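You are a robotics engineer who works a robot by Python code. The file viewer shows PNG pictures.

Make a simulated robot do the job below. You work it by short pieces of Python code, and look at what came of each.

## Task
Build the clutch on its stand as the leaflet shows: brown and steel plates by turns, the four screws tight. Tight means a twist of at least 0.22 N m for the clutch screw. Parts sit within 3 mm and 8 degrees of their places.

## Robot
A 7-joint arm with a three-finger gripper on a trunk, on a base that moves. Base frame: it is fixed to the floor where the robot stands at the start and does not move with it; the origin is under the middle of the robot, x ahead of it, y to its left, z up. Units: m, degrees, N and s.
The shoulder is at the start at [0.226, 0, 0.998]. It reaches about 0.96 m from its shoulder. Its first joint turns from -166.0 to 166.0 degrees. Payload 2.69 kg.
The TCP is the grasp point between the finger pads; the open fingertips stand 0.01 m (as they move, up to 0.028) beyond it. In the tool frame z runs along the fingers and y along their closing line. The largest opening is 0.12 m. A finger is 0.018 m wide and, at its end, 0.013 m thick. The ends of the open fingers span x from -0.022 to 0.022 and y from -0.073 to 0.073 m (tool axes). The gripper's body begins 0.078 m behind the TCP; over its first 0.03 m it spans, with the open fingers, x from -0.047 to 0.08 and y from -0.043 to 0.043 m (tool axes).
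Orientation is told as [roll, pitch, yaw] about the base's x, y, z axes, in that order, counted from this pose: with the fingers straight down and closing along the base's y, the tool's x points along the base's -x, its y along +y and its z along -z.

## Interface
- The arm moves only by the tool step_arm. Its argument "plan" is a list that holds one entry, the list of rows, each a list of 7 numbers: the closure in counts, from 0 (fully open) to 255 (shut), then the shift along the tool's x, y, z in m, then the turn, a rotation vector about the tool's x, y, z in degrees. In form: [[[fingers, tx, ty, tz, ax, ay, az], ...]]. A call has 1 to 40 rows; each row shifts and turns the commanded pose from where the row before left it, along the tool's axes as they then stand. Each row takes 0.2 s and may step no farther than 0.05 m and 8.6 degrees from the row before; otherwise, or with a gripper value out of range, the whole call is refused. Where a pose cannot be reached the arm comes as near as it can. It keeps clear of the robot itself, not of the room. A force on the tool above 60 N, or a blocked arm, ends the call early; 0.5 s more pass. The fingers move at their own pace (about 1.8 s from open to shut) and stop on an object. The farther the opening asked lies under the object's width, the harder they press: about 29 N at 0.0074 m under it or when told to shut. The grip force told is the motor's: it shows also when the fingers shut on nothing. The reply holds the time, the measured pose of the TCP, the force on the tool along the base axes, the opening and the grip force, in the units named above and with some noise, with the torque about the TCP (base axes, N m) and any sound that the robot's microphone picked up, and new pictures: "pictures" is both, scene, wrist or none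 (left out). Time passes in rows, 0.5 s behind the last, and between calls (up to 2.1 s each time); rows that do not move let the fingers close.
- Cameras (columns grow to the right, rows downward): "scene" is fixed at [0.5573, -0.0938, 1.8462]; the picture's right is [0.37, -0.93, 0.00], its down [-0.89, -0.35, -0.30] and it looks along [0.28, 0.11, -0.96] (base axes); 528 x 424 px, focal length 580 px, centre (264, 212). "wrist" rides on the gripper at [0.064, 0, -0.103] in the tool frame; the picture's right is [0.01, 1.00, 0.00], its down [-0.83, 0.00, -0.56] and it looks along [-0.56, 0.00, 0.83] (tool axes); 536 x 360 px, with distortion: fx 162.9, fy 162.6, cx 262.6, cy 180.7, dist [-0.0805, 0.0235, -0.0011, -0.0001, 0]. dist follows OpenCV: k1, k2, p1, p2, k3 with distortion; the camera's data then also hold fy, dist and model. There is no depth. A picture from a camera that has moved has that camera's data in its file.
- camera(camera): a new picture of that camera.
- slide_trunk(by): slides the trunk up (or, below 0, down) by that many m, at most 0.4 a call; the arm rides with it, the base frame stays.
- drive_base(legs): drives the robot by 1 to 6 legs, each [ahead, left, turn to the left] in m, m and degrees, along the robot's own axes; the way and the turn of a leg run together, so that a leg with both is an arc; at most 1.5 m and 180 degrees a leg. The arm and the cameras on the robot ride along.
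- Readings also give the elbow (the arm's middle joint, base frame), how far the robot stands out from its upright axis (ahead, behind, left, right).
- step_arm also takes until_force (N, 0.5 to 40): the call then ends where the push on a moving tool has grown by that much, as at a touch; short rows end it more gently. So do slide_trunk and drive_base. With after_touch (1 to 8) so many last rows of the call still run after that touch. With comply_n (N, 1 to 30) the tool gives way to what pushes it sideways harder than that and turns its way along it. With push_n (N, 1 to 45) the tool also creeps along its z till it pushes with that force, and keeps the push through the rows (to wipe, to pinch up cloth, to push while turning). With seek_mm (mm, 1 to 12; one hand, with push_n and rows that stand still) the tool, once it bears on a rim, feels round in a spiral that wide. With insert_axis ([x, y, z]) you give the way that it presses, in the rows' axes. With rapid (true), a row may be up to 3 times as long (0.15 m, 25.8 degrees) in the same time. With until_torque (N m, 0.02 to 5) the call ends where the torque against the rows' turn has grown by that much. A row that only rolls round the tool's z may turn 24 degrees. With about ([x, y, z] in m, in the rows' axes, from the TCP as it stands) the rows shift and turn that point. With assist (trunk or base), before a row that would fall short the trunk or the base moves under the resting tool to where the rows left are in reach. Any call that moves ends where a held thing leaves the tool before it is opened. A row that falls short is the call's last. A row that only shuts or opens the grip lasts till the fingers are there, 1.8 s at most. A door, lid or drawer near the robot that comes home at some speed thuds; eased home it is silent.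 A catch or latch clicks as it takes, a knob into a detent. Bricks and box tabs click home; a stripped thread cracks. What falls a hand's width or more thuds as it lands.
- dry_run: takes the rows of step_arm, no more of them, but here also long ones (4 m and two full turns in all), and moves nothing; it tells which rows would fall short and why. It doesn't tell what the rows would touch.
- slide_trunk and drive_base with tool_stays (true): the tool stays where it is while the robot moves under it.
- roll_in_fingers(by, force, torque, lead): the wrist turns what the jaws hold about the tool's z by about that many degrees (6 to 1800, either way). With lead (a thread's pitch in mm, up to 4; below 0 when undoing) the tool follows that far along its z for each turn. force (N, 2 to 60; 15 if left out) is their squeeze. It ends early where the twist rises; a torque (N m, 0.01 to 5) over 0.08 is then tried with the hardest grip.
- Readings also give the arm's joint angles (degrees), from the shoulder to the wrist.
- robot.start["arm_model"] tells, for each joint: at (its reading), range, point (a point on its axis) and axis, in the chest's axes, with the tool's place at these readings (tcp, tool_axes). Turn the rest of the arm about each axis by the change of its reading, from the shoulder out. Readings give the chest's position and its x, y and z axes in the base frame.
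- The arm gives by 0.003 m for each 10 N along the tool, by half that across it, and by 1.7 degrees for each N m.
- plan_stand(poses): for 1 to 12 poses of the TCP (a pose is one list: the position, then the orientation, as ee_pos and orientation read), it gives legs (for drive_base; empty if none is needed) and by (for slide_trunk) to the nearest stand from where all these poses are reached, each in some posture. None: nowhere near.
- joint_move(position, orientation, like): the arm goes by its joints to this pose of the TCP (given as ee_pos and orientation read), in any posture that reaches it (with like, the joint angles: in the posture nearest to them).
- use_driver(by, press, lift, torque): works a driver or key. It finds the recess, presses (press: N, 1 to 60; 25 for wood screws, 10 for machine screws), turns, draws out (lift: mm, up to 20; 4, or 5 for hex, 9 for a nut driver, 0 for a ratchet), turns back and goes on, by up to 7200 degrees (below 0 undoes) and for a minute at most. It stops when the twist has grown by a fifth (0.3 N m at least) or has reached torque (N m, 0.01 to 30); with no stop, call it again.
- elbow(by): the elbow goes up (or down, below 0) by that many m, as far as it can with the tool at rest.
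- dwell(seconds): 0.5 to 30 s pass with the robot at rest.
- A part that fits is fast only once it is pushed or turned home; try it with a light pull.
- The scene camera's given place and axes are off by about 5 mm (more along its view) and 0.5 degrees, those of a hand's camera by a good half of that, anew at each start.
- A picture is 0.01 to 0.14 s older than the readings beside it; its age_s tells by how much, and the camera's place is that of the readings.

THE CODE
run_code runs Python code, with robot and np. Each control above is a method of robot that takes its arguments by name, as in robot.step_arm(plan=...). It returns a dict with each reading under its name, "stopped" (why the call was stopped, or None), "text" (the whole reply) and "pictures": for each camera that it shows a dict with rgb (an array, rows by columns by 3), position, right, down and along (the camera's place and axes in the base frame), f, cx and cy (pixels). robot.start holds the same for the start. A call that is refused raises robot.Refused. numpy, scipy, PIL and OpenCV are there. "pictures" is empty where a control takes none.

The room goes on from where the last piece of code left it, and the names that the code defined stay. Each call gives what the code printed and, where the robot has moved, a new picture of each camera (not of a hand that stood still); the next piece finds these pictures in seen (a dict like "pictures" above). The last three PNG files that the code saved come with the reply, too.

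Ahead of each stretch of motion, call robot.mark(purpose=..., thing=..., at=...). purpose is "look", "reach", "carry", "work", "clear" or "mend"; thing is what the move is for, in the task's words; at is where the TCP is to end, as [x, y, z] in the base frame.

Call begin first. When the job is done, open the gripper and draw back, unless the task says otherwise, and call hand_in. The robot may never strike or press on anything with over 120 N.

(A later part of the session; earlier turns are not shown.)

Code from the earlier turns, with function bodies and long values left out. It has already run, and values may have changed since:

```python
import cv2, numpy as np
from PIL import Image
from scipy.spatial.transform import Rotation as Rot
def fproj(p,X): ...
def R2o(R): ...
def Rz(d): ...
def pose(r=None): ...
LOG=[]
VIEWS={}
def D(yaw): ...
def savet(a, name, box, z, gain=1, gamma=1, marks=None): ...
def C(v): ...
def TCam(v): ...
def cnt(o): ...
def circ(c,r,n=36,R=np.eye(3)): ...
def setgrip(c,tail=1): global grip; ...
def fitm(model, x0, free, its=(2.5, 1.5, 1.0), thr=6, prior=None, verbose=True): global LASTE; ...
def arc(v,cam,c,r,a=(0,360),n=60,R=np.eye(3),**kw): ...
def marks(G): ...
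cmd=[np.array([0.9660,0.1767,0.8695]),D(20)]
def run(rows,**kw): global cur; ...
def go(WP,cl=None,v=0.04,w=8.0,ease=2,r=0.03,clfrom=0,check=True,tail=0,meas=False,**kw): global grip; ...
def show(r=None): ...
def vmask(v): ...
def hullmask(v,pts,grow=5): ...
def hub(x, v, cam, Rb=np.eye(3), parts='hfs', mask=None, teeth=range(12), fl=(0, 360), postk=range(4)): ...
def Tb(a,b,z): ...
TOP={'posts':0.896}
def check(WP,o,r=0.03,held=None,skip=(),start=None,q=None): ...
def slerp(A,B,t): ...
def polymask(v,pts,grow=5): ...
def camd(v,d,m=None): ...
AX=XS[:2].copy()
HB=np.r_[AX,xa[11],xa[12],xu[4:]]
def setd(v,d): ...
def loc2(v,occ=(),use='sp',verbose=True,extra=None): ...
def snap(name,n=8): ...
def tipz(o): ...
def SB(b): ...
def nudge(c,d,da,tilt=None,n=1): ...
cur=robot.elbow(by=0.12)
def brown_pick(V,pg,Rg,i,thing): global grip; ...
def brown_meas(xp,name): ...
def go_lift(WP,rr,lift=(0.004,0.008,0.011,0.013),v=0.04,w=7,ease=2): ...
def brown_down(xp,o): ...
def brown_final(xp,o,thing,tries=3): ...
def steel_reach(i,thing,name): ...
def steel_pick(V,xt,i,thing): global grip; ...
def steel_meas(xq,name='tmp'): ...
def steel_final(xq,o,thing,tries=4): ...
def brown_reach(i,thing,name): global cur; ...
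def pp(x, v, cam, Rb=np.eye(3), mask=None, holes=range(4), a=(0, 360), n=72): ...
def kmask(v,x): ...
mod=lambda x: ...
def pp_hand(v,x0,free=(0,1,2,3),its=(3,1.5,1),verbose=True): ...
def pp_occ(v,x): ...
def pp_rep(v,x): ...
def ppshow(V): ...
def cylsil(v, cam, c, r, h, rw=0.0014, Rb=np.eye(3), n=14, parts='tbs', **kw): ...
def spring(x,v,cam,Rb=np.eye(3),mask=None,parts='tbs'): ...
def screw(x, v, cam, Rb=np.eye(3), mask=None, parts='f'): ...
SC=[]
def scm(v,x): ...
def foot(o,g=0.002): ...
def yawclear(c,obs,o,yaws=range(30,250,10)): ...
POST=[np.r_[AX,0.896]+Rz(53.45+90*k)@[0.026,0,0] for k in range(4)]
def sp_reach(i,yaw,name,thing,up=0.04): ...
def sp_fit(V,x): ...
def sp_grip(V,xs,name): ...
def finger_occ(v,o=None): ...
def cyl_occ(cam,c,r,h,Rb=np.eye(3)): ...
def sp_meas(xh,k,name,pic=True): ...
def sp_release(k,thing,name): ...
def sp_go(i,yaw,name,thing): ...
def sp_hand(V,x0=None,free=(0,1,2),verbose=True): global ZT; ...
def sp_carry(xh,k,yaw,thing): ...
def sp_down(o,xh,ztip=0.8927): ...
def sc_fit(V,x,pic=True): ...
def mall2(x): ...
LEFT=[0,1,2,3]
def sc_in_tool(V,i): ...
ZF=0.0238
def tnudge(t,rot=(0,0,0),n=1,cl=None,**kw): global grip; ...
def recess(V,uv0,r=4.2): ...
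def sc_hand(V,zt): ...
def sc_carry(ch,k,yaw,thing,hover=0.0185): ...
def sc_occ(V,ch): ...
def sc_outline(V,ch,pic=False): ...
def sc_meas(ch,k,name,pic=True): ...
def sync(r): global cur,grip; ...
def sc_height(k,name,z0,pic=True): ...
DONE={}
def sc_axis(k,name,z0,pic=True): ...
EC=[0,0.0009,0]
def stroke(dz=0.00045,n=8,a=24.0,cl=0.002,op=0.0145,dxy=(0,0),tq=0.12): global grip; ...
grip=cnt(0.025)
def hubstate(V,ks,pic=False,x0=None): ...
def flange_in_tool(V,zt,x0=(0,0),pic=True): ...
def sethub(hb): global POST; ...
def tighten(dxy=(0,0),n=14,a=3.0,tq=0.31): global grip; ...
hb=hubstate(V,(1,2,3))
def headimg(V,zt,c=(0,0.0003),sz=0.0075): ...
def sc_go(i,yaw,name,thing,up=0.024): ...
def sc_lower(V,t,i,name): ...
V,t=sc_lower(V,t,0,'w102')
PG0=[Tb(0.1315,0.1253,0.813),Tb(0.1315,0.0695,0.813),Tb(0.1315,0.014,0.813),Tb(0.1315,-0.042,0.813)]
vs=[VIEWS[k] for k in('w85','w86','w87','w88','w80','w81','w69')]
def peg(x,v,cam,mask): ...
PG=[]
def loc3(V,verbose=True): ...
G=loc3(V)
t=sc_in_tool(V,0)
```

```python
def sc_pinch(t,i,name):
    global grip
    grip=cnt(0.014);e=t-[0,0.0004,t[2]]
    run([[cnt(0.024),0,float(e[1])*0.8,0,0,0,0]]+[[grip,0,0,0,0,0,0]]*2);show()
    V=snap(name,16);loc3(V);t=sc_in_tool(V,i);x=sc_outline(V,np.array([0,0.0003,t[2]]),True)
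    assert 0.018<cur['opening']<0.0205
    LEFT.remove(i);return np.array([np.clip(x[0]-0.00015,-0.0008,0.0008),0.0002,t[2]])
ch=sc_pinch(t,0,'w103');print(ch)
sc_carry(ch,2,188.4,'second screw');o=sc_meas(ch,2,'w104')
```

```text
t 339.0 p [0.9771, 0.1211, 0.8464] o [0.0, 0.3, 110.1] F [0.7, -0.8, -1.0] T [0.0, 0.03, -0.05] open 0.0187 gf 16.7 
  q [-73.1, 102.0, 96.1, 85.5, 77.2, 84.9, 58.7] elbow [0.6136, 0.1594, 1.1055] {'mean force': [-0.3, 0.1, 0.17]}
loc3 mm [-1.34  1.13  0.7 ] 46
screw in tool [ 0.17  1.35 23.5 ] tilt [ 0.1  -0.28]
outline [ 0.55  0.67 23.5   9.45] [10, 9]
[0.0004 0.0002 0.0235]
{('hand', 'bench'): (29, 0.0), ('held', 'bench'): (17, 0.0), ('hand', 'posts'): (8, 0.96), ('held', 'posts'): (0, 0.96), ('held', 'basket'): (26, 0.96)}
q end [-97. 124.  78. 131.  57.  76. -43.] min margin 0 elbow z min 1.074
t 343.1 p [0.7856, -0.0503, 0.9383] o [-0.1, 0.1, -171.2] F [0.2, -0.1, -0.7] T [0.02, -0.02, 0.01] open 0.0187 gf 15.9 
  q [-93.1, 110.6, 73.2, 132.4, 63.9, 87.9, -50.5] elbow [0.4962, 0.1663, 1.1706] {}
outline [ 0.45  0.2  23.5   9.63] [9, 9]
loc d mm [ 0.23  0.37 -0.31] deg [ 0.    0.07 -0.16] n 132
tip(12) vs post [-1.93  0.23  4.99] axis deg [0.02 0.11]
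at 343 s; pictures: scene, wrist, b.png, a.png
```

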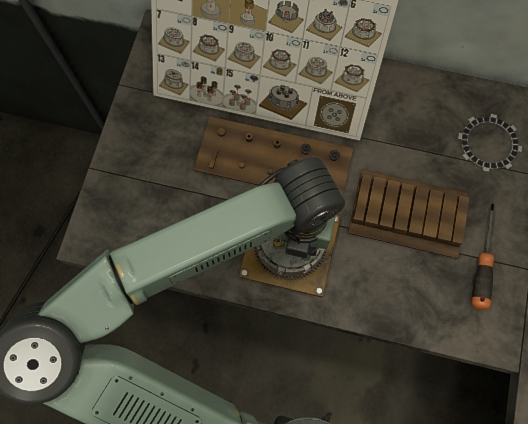

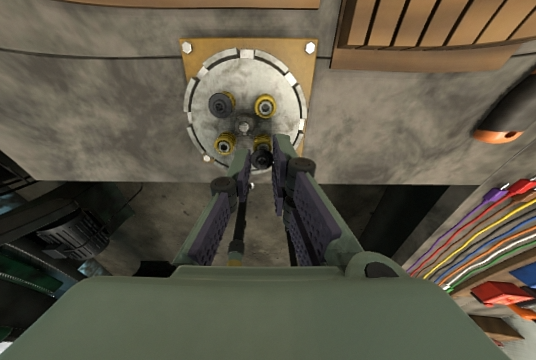

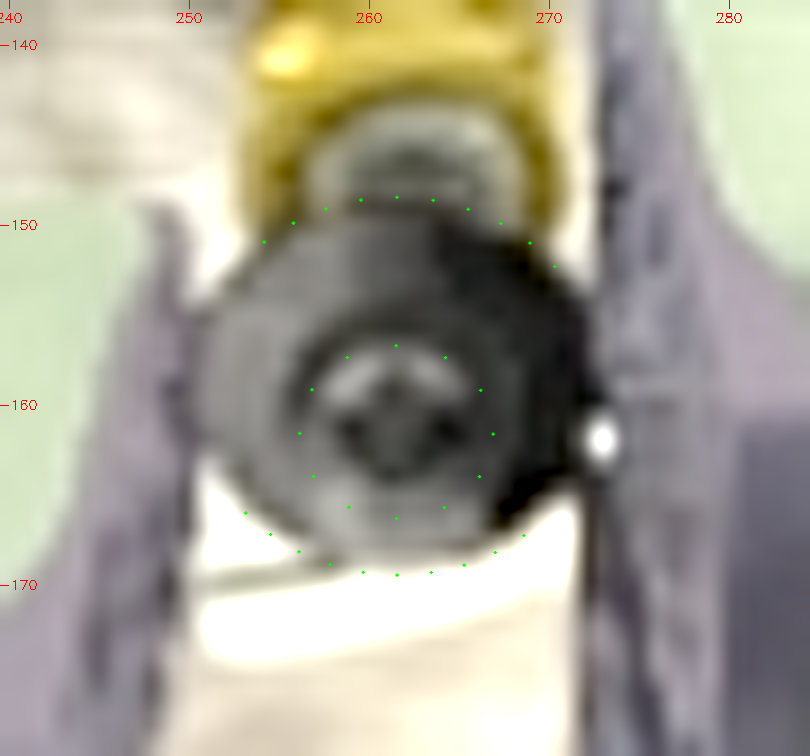

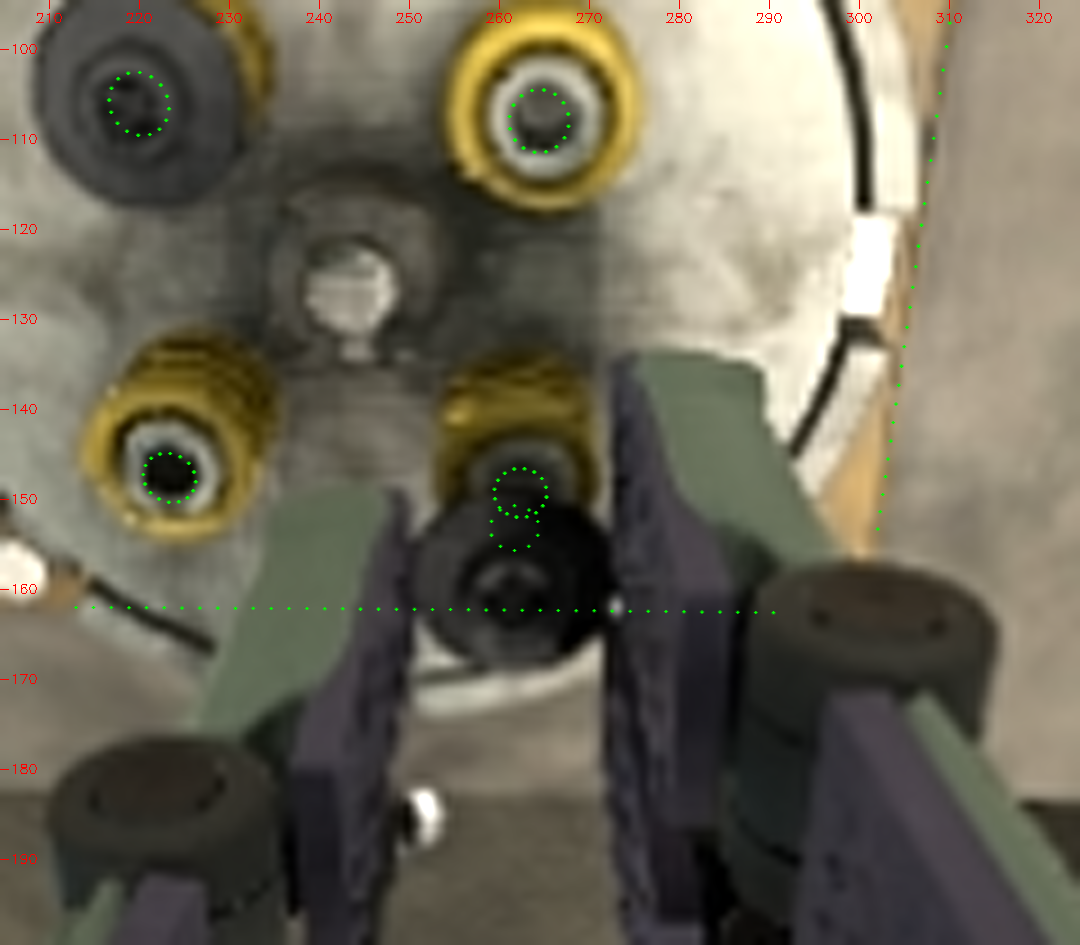

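```python
def hubfit(V,occ,verbose=True):
    loc2(V,occ,'s',verbose=False);cam=C(V);mk=vmask(V)&polymask(V,occ,3);ks=[k for k in range(4) if k not in DONE];h0=HB.copy()
    def mod(x):
        G=hub(x,V,cam,parts='h',postk=ks,mask=mk)*2
        for k,z_ in DONE.items():
            G+=cylsil(V,cam,np.r_[x[:2],z_]+Rz(x[3]*1000+90*k)@[0.026,0,0],0.0098,0.0015,rw=0.0002,n=14,parts='tb',pol=1,thr=10,mask=mk)
        return G
    hb=fitm(mod,h0,[0,1,3],its=(2.5,1.5,1),verbose=False,prior=lambda x:np.r_[(x[:2]-AX)/0.001,(x[3]-h0[3])/0.002]*0.3)
    if verbose: print('hub off',((hb[:2]-AX)*1e3).round(2),'ang',round(hb[3]*1000,2),[int(e[2].sum()) for e in LASTE])
    return hb,mod(hb)
def sc_meas(ch,k,name,pic=True):
    V=snap(name,12);sc_outline(V,ch,False);hb,G=hubfit(V,sc_occ(V,ch));sethub(hb)
    p,R=V['ee'];b=p+R@(ch+[0,0,0.0135]);d=(b-POST[k])*1e3
    print('tip(12) vs post',d.round(2),'axis deg',np.degrees(R[:2,2]).round(2))
    if pic: savet(V['f32'],'a.png',(200,85,325,200),9,1.2,marks=marks(G)+[fproj(TCam(V),circ(ch+[0,0,0.0135],0.0025,10))])
    return dict(c=b,d=d,n=-R[:,2])
o=sc_meas(ch,2,'w104',False)
lag=(cmd[0]-pose()[0])*1e3*0.6;print(lag)
nudge(o['c'],[-o['d'][0]-lag[0],-o['d'][1]-lag[1],-(o['d'][2]-2.5)],0,n=1)
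o=sc_meas(ch,2,'w105')
```

```text
outline [ 0.44  0.2  23.5   9.63] [9, 9]
hub off [0.46 0.12] ang 51.15 [16, 0, 12, 16, 0, 12, 13, 6]
tip(12) vs post [-2.78  0.41  4.59] axis deg [0.08 0.13]
[0.306  0.2618 0.0234]
t 343.7 p [0.7877, -0.051, 0.9347] o [-0.1, 0.0, -171.3] F [-1.2, 0.3, 0.3] T [0.05, 0.05, -0.02] open 0.0187 gf 16.4 
  q [-92.5, 110.6, 73.7, 132.1, 64.2, 87.7, -50.6] elbow [0.4998, 0.169, 1.1717] {}
outline [-0.08  0.82 23.5   9.78] [10, 8]
hub off [0.39 0.01] ang 51.44 [14, 0, 13, 14, 0, 13, 14, 7]
tip(12) vs post [-0.31 -0.17  2.92] axis deg [-0.01  0.12]
at 344 s; pictures: scene, wrist, a.png
```

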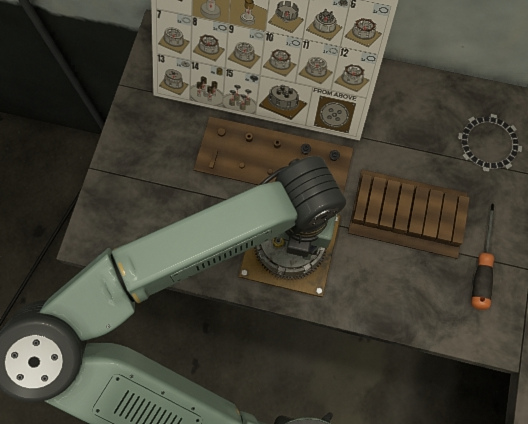

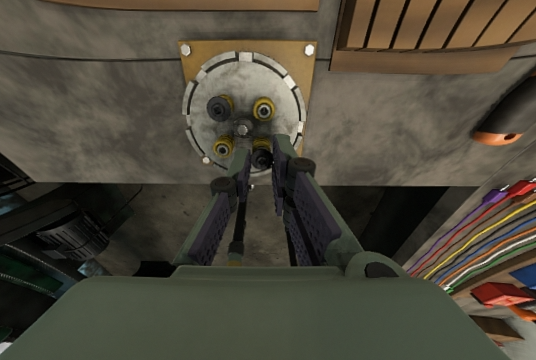

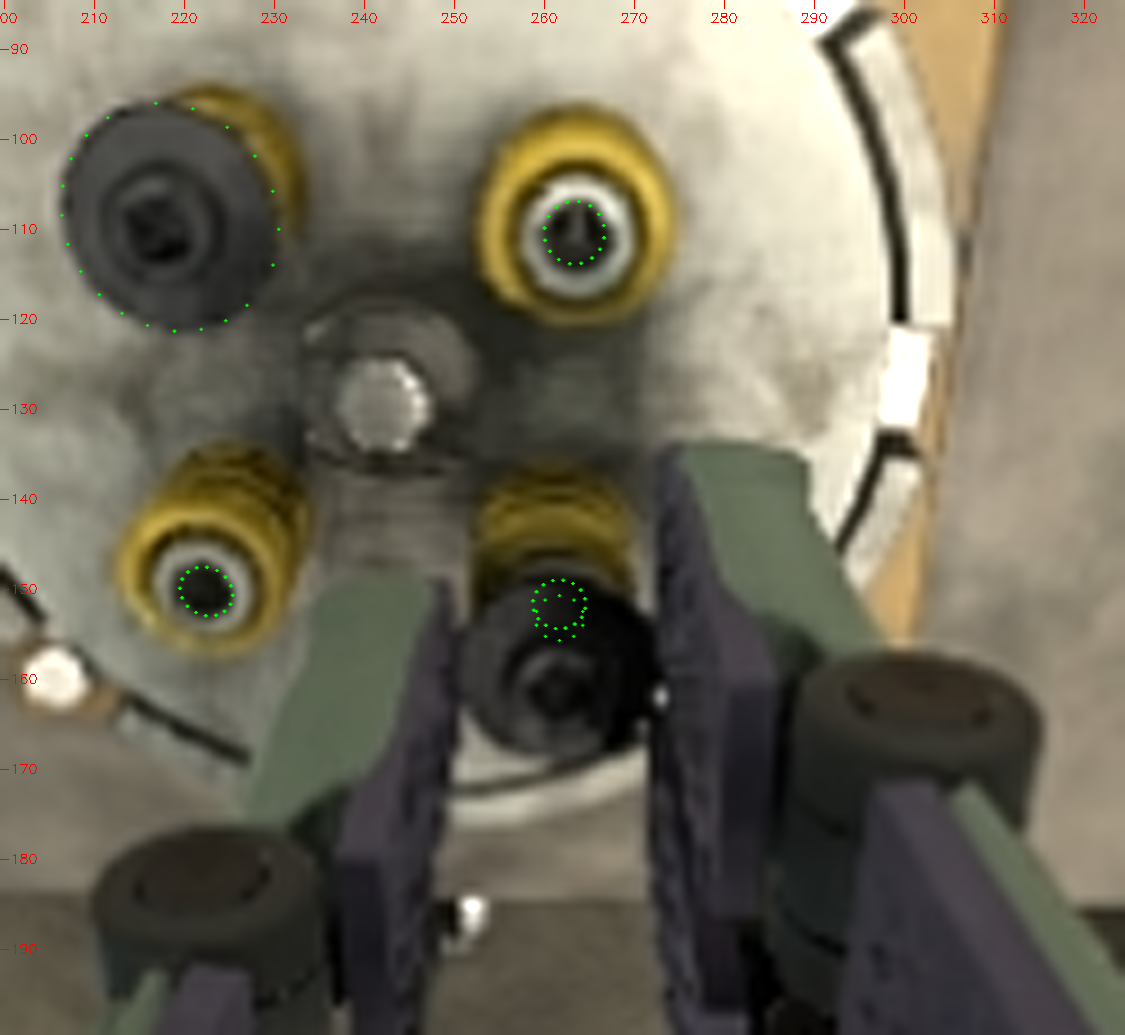

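```python
def sc_insert(o,ch,k,thing,name):
    p,R=pose();d=o['d']/1e3;n=9
    rows=[[float(grip)]+(R.T@[-d[0]*0.7,-d[1]*0.7,-0.001]).tolist()+[0,0,0]]+[[float(grip)]+(R.T@[0,0,-(d[2]+0.0095)/n]).tolist()+[0,0,0]]*n
    run(rows,until_force=3,comply_n=2);show()
    o=sc_meas(ch,k,name)
    if o['d'][2]>-5.5 or not LOG[-1]['stopped']: print('NOT IN');return o,False
    robot.mark(purpose='work',thing=thing,at=[float(POST[k][0]),float(POST[k][1]),0.926])
    run([[float(grip),0,0,0,0,0,22.0]]*8+[[float(grip),0,0,0,0,0,0]],push_n=2.5,comply_n=2,until_torque=0.12);show()
    o=sc_meas(ch,k,name+'b');return o,not cur['stopped']
o,ok=sc_insert(o,ch,2,'second screw','w106');print(ok)
```

```text
STOPPED stopped in row 8: the force on the tool changed by as much as was asked; the commanded pose now lies on the row's line, as far along as the tool got
t 345.7 p [0.7884, -0.0507, 0.9251] o [-0.1, 0.1, -171.3] F [-0.4, 0.2, 0.4] T [0.01, 0.0, 0.02] open 0.0187 gf 17.0 
  q [-92.4, 110.1, 75.1, 132.7, 65.5, 86.9, -50.9] elbow [0.5003, 0.1697, 1.1672] {}
outline [ 0.88  0.12 23.5   9.98] [8, 10]
hub off [0.09 0.5 ] ang 51.35 [14, 0, 9, 14, 0, 9, 14, 6]
tip(12) vs post [ 0.31 -0.35 -6.73] axis deg [0.08 0.13]
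t 348.1 p [0.7886, -0.051, 0.9264] o [0.0, -0.2, 12.1] F [1.9, -2.8, 0.4] T [-0.06, -0.04, 0.02] open 0.0187 gf 16.3 
  q [-84.0, 86.4, 65.2, 132.9, 75.4, 110.3, 117.1] elbow [0.5516, 0.1874, 1.0241] {}
outline [ 0.6   0.63 23.5   9.63] [9, 9]
hub off [-0.04 -0.2 ] ang 51.02 [0, 0, 16, 0, 0, 16, 0, 0]
tip(12) vs post [-0.39  0.41 -7.27] axis deg [0.19 0.05]
True
at 348 s; pictures: scene, wrist, a.png
```

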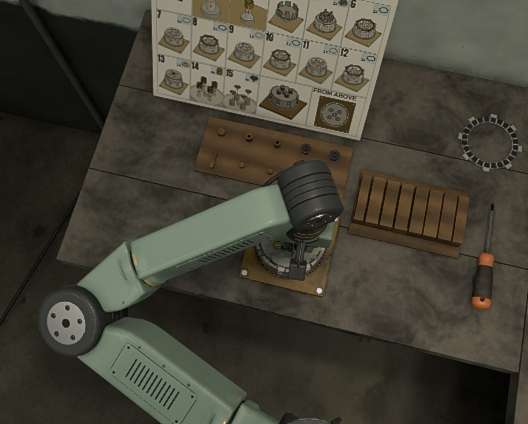

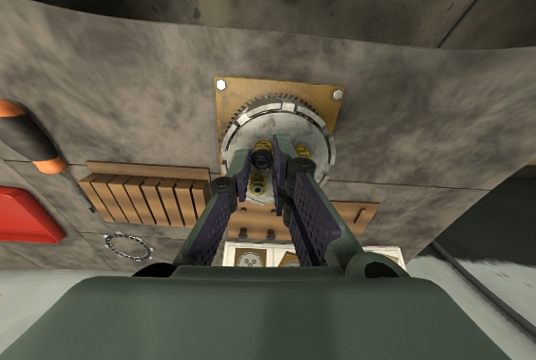

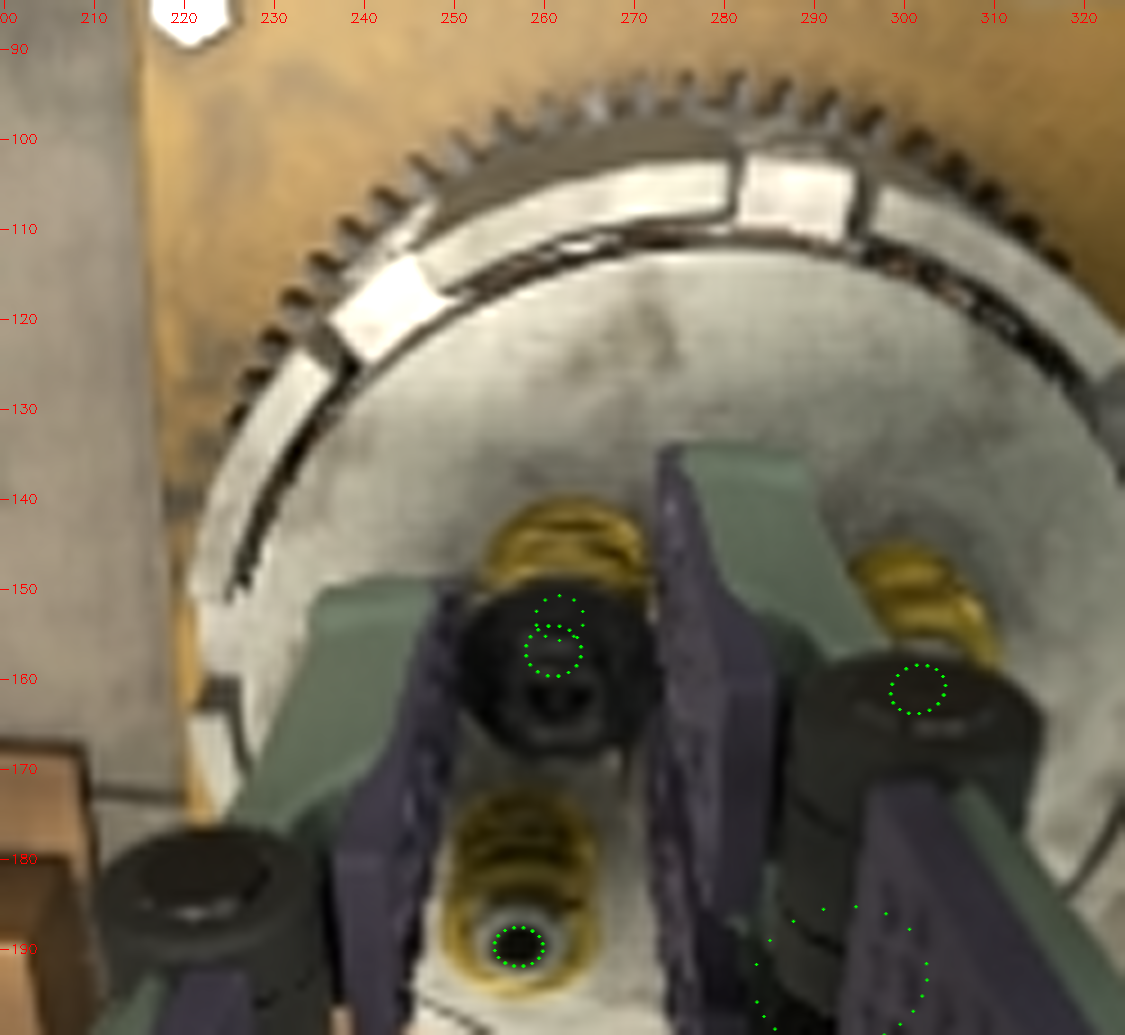

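```python
def sc_axis(k,name,z0,pic=True):
    V=snap(name,12);occ=finger_occ(V)+[cyl_occ(C(V),np.r_[POST[k][:2],z0+0.002],0.0108,0.004)]
    hb,G=hubfit(V,occ)
    p,R=V['ee'];pk=np.r_[hb[:2],z0]+Rz(hb[3]*1000+90*k)@[0.026,0,0];t=R.T@(pk-p)
    print('post axis in tool',(t*1e3).round(2),'tips z',round(p[2]-tipz(cur['opening']),5),'tilt',np.degrees(R[:2,2]).round(2))
    if pic: savet(V['f32'],'a.png',(205,95,325,195),9,1.6,0.8,marks=marks(G)+[fproj(C(V),circ(pk,0.0099,24))])
    return t
ZH=0.0276
def to_head(k,z0,zt,name):
    global grip
    grip=cnt(0.024)
    rows=[[grip,0,0,0,0,0,0],[grip,0,-0.0006,-(ZH-zt+0.0004),0,0,0]]+[[grip,0,0,0,0,0,-23.5]]*8
    sync(robot.step_arm(plan=[rows],about=EC))
    t=sc_axis(k,name,z0);return flange_in_tool(VIEWS[name],t[2],t[:2],False)
z0=0.9022
f=to_head(2,z0,ch[2],'w107')
```

```text
t 350.8 p [0.7878, -0.0491, 0.9306] o [-0.4, 0.2, -159.3] F [-0.4, 0.0, 0.9] T [0.0, 0.02, -0.04] open 0.0241 gf 0.1 
  q [-92.3, 109.2, 74.2, 132.5, 65.6, 88.4, -63.1] elbow [0.4985, 0.1675, 1.1632] {}
   None
hub off [0.08 0.03] ang 50.28 [15, 0, 13, 15, 0, 13, 10, 6]
post axis in tool [-0.06  1.41 27.99] tips z 0.90216 tilt [0.04 0.45]
flange in tool [ 0.31  1.58 27.99] [10, 10]
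at 351 s; pictures: scene, wrist, a.png
```

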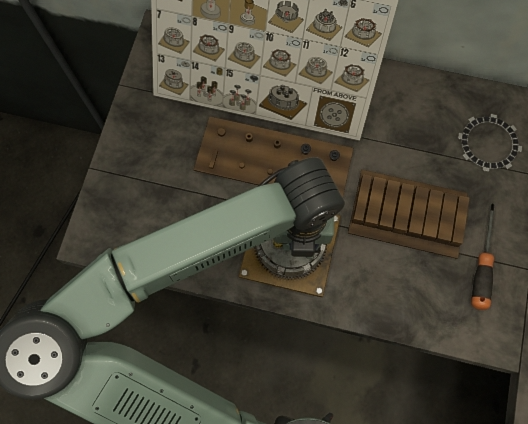

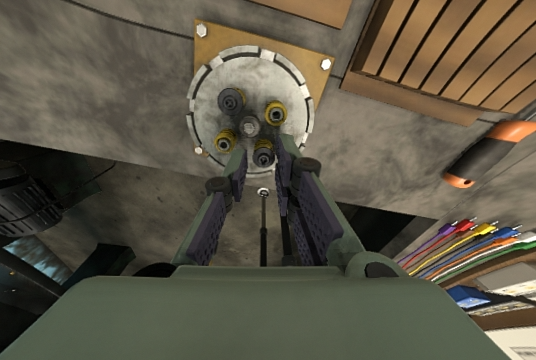

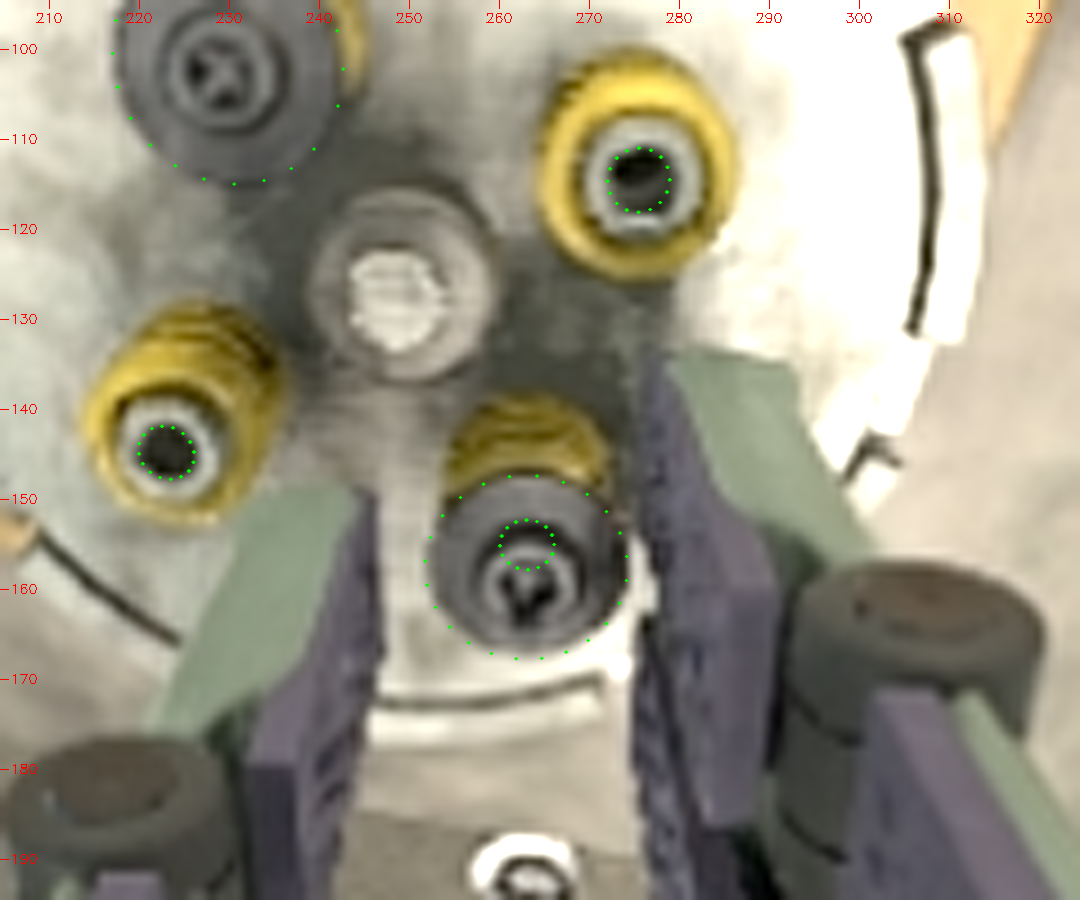

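```python
def head_first(f):
    global grip
    grip=cnt(0.0045)
    run([[cnt(0.0225),float(f[0])*0.7,float(f[1]-0.0009)*0.7,0,0,0,0],[grip,0,0,0,0,0,0],[grip,0,0,0,0,0,0]]);show()
    if not 0.0068<cur['opening']<0.0105: print('NOT ON HEAD');return 'miss'
    grip=cnt(0.003)
    sync(robot.step_arm(plan=[[[grip,0,0,0,0,0,24.0]]*8],comply_n=2.5,until_torque=0.12,about=EC));return cur['stopped']
def run_down(k,z0,nmax):
    for i in range(nmax):
        t=sc_axis(k,'tmp',z0)
        if not 0.0068<cur['opening']<0.0105: print('NOT ON HEAD');return z0,'miss'
        dz=float(np.clip(t[2]-ZH,-0.0004,0.0011))
        s=stroke(dz=dz,cl=0.003);z0-=0.0006
        if s: break
    sc_axis(k,'tmp',z0);return z0,s
s=head_first(f);z0-=0.0006
if not s: z0,s=run_down(2,z0,2)
```

```text
t 356.4 p [0.7892, -0.0477, 0.9306] o [-0.3, 0.1, -159.2] F [-0.5, 0.3, 3.0] T [0.01, 0.03, 0.0] open 0.0 gf 0.0 
  q [-92.2, 109.3, 74.2, 132.2, 65.5, 88.4, -63.1] elbow [0.5026, 0.1701, 1.1617] {'mean force': [-0.29, 0.0, 2.78]}
NOT ON HEAD
at 356 s; pictures: scene, wrist
```

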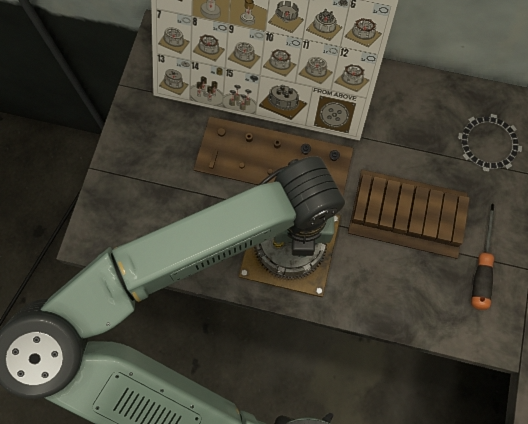

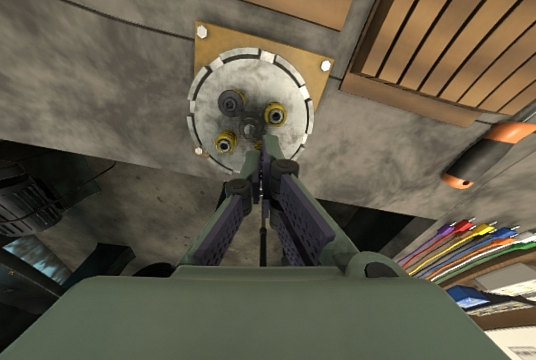

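```python
V=snap('w108',16);t=sc_axis(2,'w108',0.9022,False)
a=savet(V['f32'],None,(215,110,315,220),8,1.6,0.8);b=savet(VIEWS['w96']['f32'],None,(215,110,315,220),8,1.6,0.8)
Image.fromarray(np.hstack([a,b])).save('a.png');print(cur['text'])
```

```text
hub off [-0.14  0.28] ang 49.96 [13, 0, 10, 13, 0, 10, 13, 6]
post axis in tool [-1.68  1.06 28.55] tips z 0.90521 tilt [-0.01  0.31]
clock: 356.4
ee_pos: [0.7892, -0.0477, 0.9306]
orientation: [-0.3, 0.1, -159.2]
wrist_force: [-0.5, 0.3, 3.0]
mean force: [-0.29, 0.0, 2.78]
wrist_torque: [0.01, 0.03, 0.0]
opening: 0.0
gripper_force: 0.0
joint angles: [-92.2, 109.3, 74.2, 132.2, 65.5, 88.4, -63.1]
elbow: [0.5026, 0.1701, 1.1617]
joints allow a turn about the tool's z of: [240.0, -20.0]
trunk travel left (down, up): [-0.612, 0.002]
robot x, y, heading: [0.2527, -0.1698, -0.3]
stands out: [0.62, 0.306, 0.415, 0.306]
chest position: [0.3807, -0.1692, 1.0348]
chest axes: [[1.0, 0.0007, 0.0002], [-0.0007, 1.0, 0.0], [-0.0002, 0.0, 1.0]]
at 356 s; pictures: a.png
```

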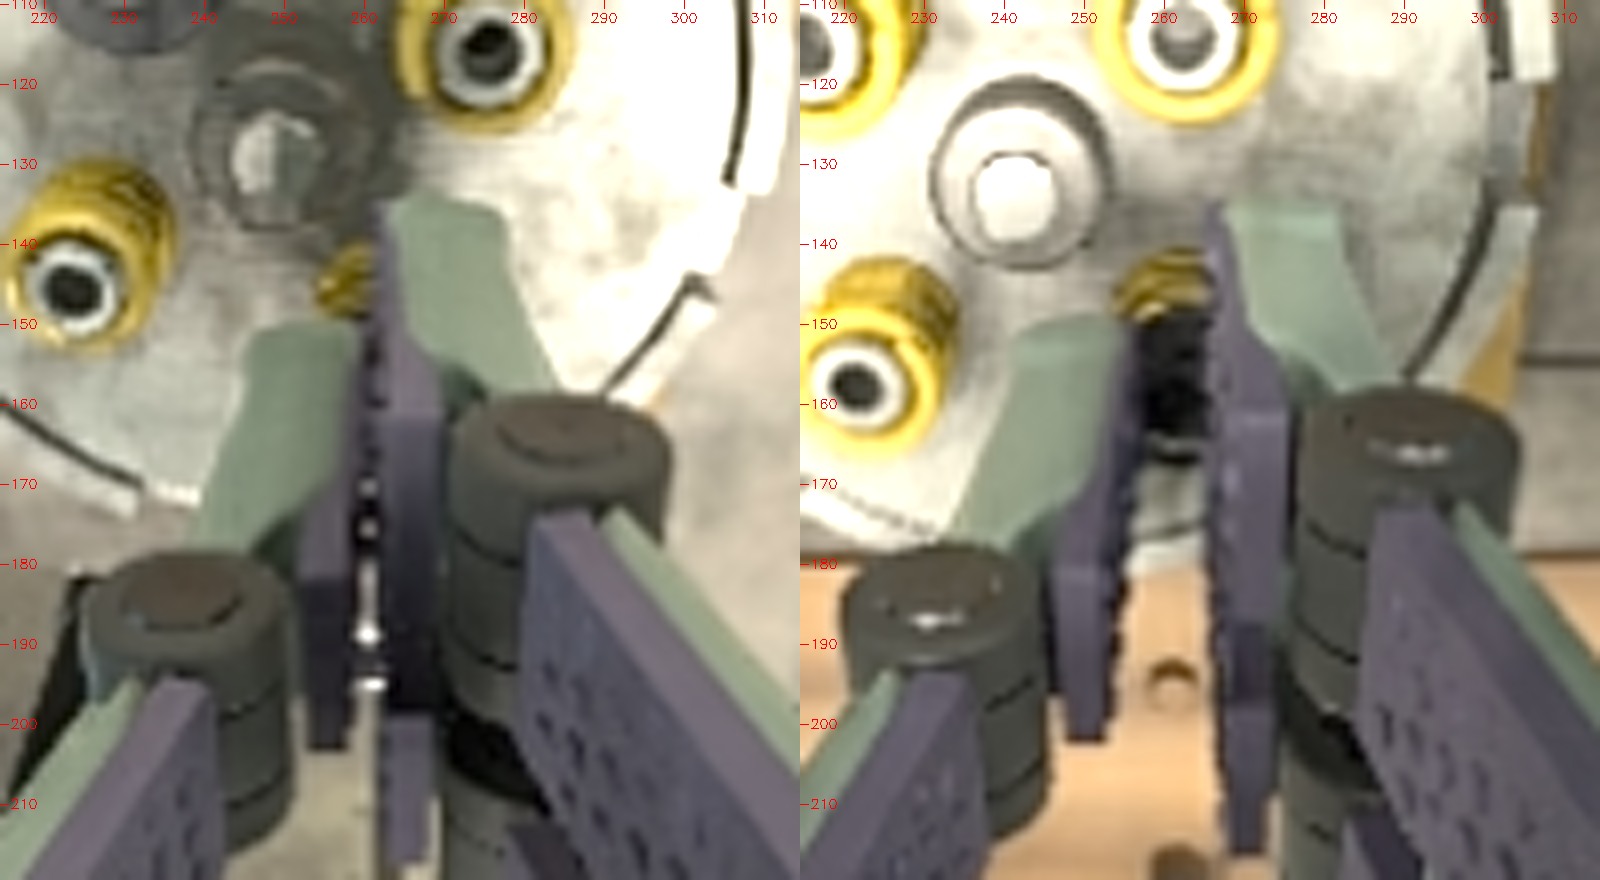

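```python
robot.mark(purpose='mend',thing='second screw',at=[float(POST[2][0]),float(POST[2][1]),0.9285])
grip=cnt(0.0145)
run([[grip,0,0,0,0,0,0]]);
run([[grip,-0.0013,0,0,0,0,0]]+[[grip,0,0,0.0007,0,0,0]]*4+[[grip,0,0,0,0,0,0]],until_force=2);show()
t=sc_axis(2,'w109',0.9015)
```

```text
STOPPED stopped in row 3: the force on the tool changed by as much as was asked; the commanded pose now lies on the row's line, as far along as the tool got
t 358.0 p [0.7865, -0.049, 0.931] o [-0.3, 0.1, -159.2] F [-0.6, 0.1, 1.6] T [0.02, 0.03, -0.01] open 0.015 gf 0.1 
  q [-92.4, 109.3, 74.0, 132.4, 65.4, 88.5, -63.1] elbow [0.5007, 0.1668, 1.161] {}
hub off [-0.63 -1.  ] ang 52.3 [16, 0, 14, 16, 0, 14, 9, 6]
post axis in tool [-0.82  3.59 30.11] tips z 0.90422 tilt [-0.01  0.33]
at 358 s; pictures: scene, wrist, a.png
```

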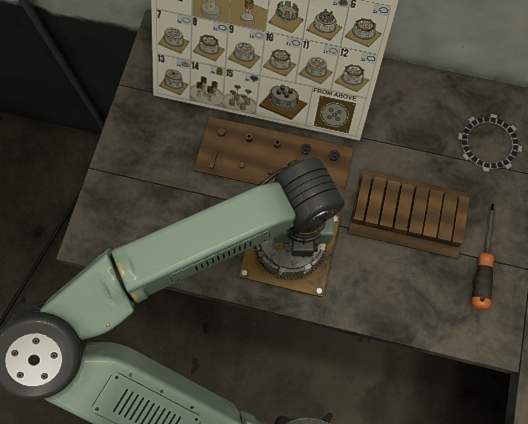

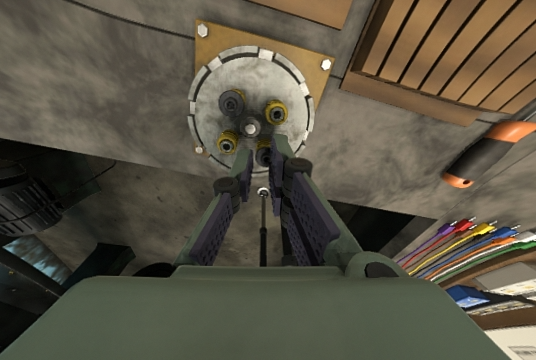

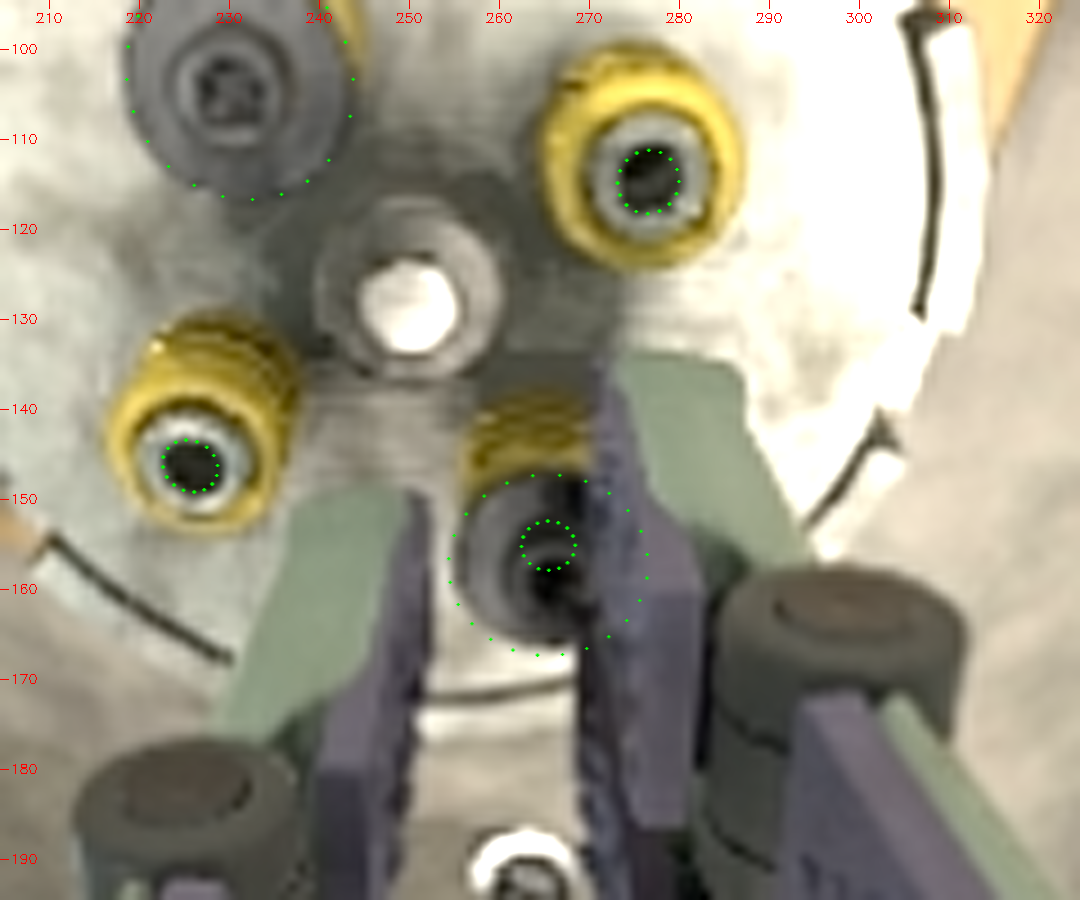

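```python
run([[grip,0,0,-0.001,0,0,0],[cnt(0.0175),-0.0006,0.0026,0,0,0,0]]);grip=cnt(0.0175);show()
t=sc_axis(2,'w110',0.9015)
```

```text
t 359.0 p [0.7884, -0.0533, 0.9315] o [-0.3, 0.1, -159.2] F [1.2, 0.1, -0.1] T [0.0, 0.0, -0.01] open 0.0172 gf 0.1 
  q [-91.9, 109.6, 73.8, 132.5, 65.1, 88.3, -63.8] elbow [0.5051, 0.1703, 1.1672] {}
hub off [0.33 0.23] ang 53.13 [16, 0, 14, 16, 0, 14, 13, 6]
post axis in tool [ 1.84 -1.04 31.05] tips z 0.90493 tilt [-0.01  0.34]
at 359 s; pictures: scene, wrist, a.png
```

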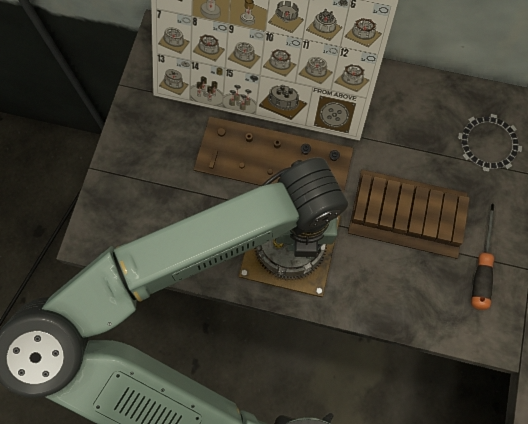

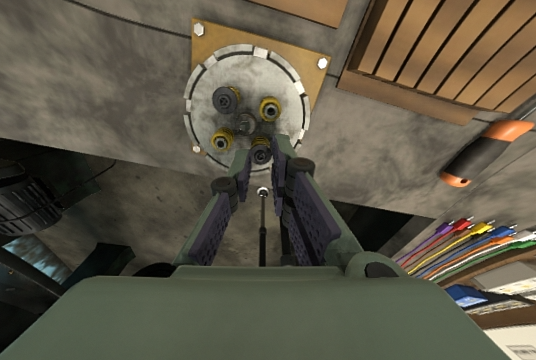

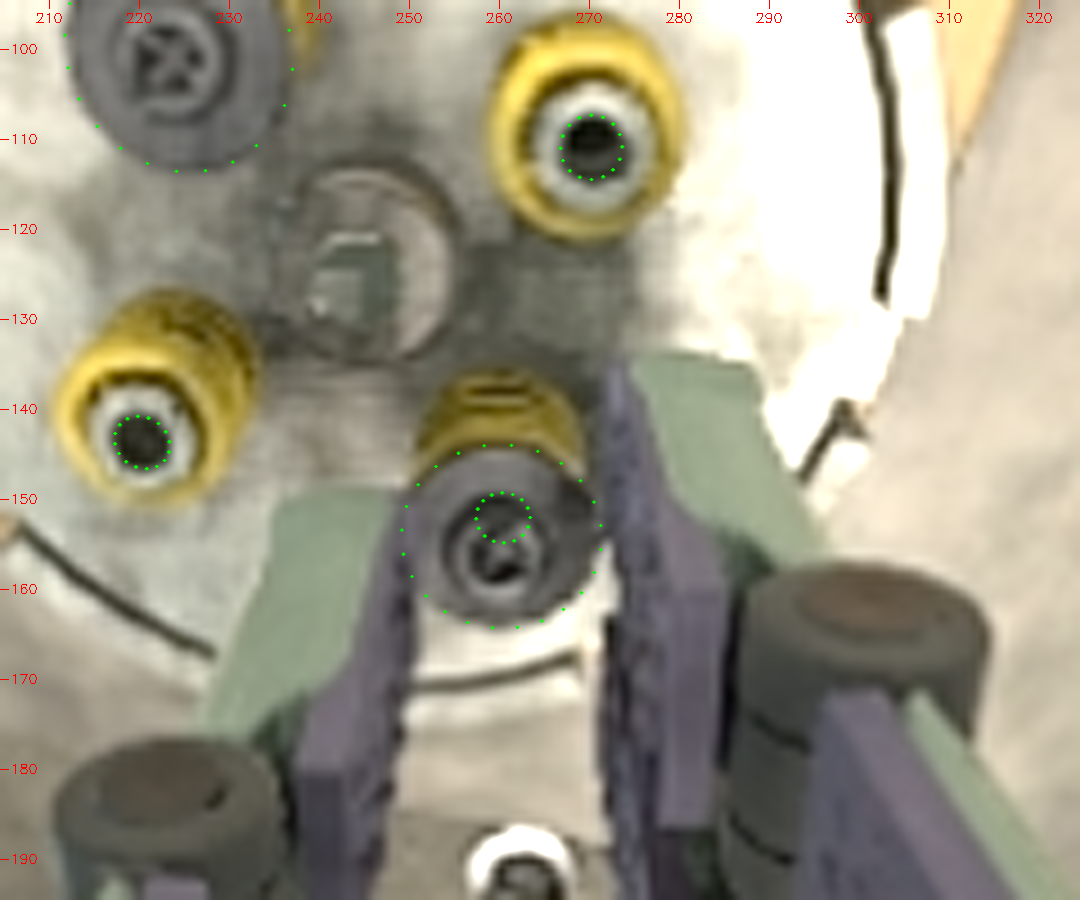

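```python
def touch_flange(t,k,z0,name):
    n=int(np.ceil((t[2]-tipz(cur['opening'])+0.002)/0.0008))
    run([[grip,float(t[0])*0.85,float(t[1]-0.0009)*0.85,0.0003,0,0,0]]+[[grip,0,0,0.0008,0,0,0]]*n+[[grip,0,0,0,0,0,0]],until_force=2);show()
    return sc_axis(k,name,z0)
t=touch_flange(t,2,0.9015,'w111')
```

```text
STOPPED stopped in row 7: the force on the tool changed by as much as was asked; the commanded pose now lies on the row's line, as far along as the tool got
t 361.0 p [0.7887, -0.0494, 0.9284] o [-0.3, 0.1, -159.2] F [-0.9, 0.2, 1.3] T [0.03, -0.04, -0.02] open 0.0172 gf 0.0 
  q [-92.1, 109.3, 74.5, 132.6, 65.7, 88.1, -63.5] elbow [0.5013, 0.1679, 1.1672] {}
hub off [0.4  0.38] ang 52.65 [16, 0, 16, 16, 0, 16, 11, 7]
post axis in tool [ 0.59  0.58 26.97] tips z 0.90087 tilt [-0.02  0.31]
at 361 s; pictures: scene, wrist, a.png
```

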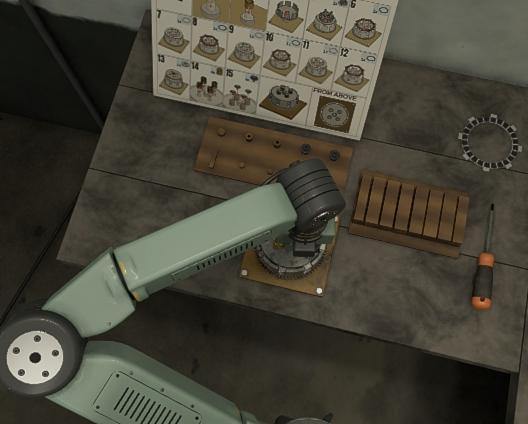

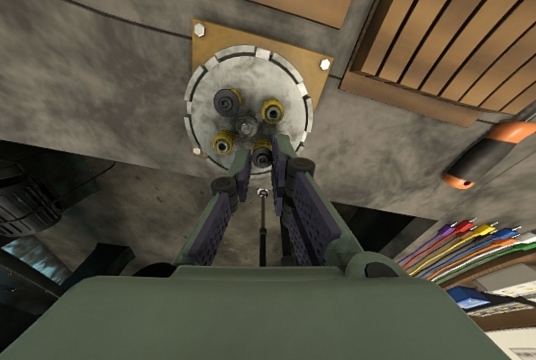

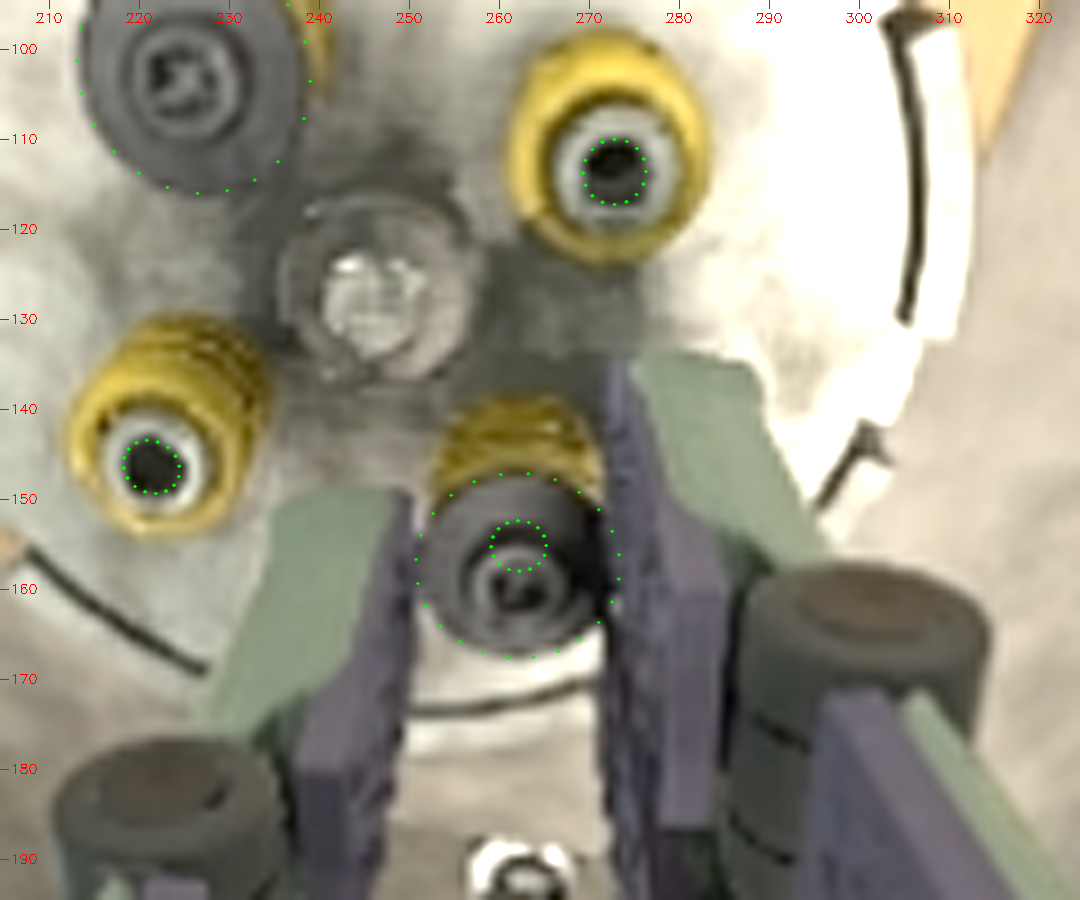

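```python
ZH=0.0272
def head_first():
    global grip
    grip=cnt(0.003)
    run([[grip,0,0,0,0,0,0]]*2);show()
    if not 0.0068<cur['opening']<0.0105: print('NOT ON HEAD');return 'miss'
    sync(robot.step_arm(plan=[[[grip,0,0,0,0,0,24.0]]*8],comply_n=2.5,until_torque=0.12,about=EC));return cur['stopped']
def run_down(k,z0,nmax):
    s=None
    for i in range(nmax):
        t=sc_axis(k,'tmp',z0)
        if not 0.0068<cur['opening']<0.0105: print('NOT ON HEAD');return z0,'miss'
        dz=float(np.clip(0.5*0.00067+0.5*(t[2]-ZH),0,0.0012));print('dz',round(dz*1e3,2))
        s=stroke(dz=dz,cl=0.003);z0-=0.00067
        if s: break
    sc_axis(k,'tmp',z0);return z0,s
robot.mark(purpose='work',thing='second screw',at=[float(POST[2][0]),float(POST[2][1]),0.925])
z0=0.901
s=head_first();z0-=0.00067
if not s: z0,s=run_down(2,z0,2)
```

```text
t 362.1 p [0.7888, -0.0491, 0.9285] o [-0.3, 0.1, -159.2] F [-0.4, 0.3, 0.2] T [-0.03, 0.01, 0.02] open 0.0072 gf 21.9 
  q [-92.1, 109.3, 74.5, 132.6, 65.7, 88.1, -63.5] elbow [0.5013, 0.1679, 1.1672] {'mean force': [0.13, 0.24, 0.08]}
t 364.5 p [0.7889, -0.0513, 0.9289] o [0.4, 0.0, 8.4] F [-1.0, -0.9, 0.6] T [-0.06, -0.01, 0.02] open 0.0075 gf 21.1 
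  q [-82.2, 84.4, 63.8, 132.6, 76.0, 113.3, 119.6] elbow [0.5575, 0.182, 1.0165] {}
   None
hub off [ 0.32 -0.24] ang 51.03 [0, 0, 9, 0, 0, 9, 0, 0]
post axis in tool [ 0.05  1.17 27.85] tips z 0.90155 tilt [-0.06  0.38]
dz 0.66
t 370.0 p [0.7888, -0.0508, 0.9285] o [0.1, -0.3, 8.6] F [-1.1, -0.6, 0.8] T [-0.03, 0.01, 0.01] open 0.0075 gf 22.8 
  q [-82.7, 84.5, 63.9, 132.7, 75.9, 112.6, 120.0] elbow [0.5569, 0.1809, 1.0153] {}
   None
hub off [ 0.22 -0.08] ang 51.14 [0, 0, 9, 0, 0, 9, 0, 0]
post axis in tool [ 0.16  0.96 28.1 ] tips z 0.90115 tilt [0.29 0.13]
dz 0.79
t 375.6 p [0.7884, -0.0525, 0.9285] o [0.2, -0.3, 8.5] F [-0.6, -0.8, 0.5] T [0.01, 0.07, 0.0] open 0.0075 gf 20.2 
  q [-82.8, 84.8, 64.1, 132.9, 76.0, 112.3, 120.0] elbow [0.5541, 0.1822, 1.0154] {}
   None
hub off [ 0.08 -0.01] ang 51.1 [0, 0, 8, 0, 0, 8, 0, 0]
post axis in tool [ 0.24  0.94 28.2 ] tips z 0.90057 tilt [0.27 0.25]
at 376 s; pictures: scene, wrist, a.png
```

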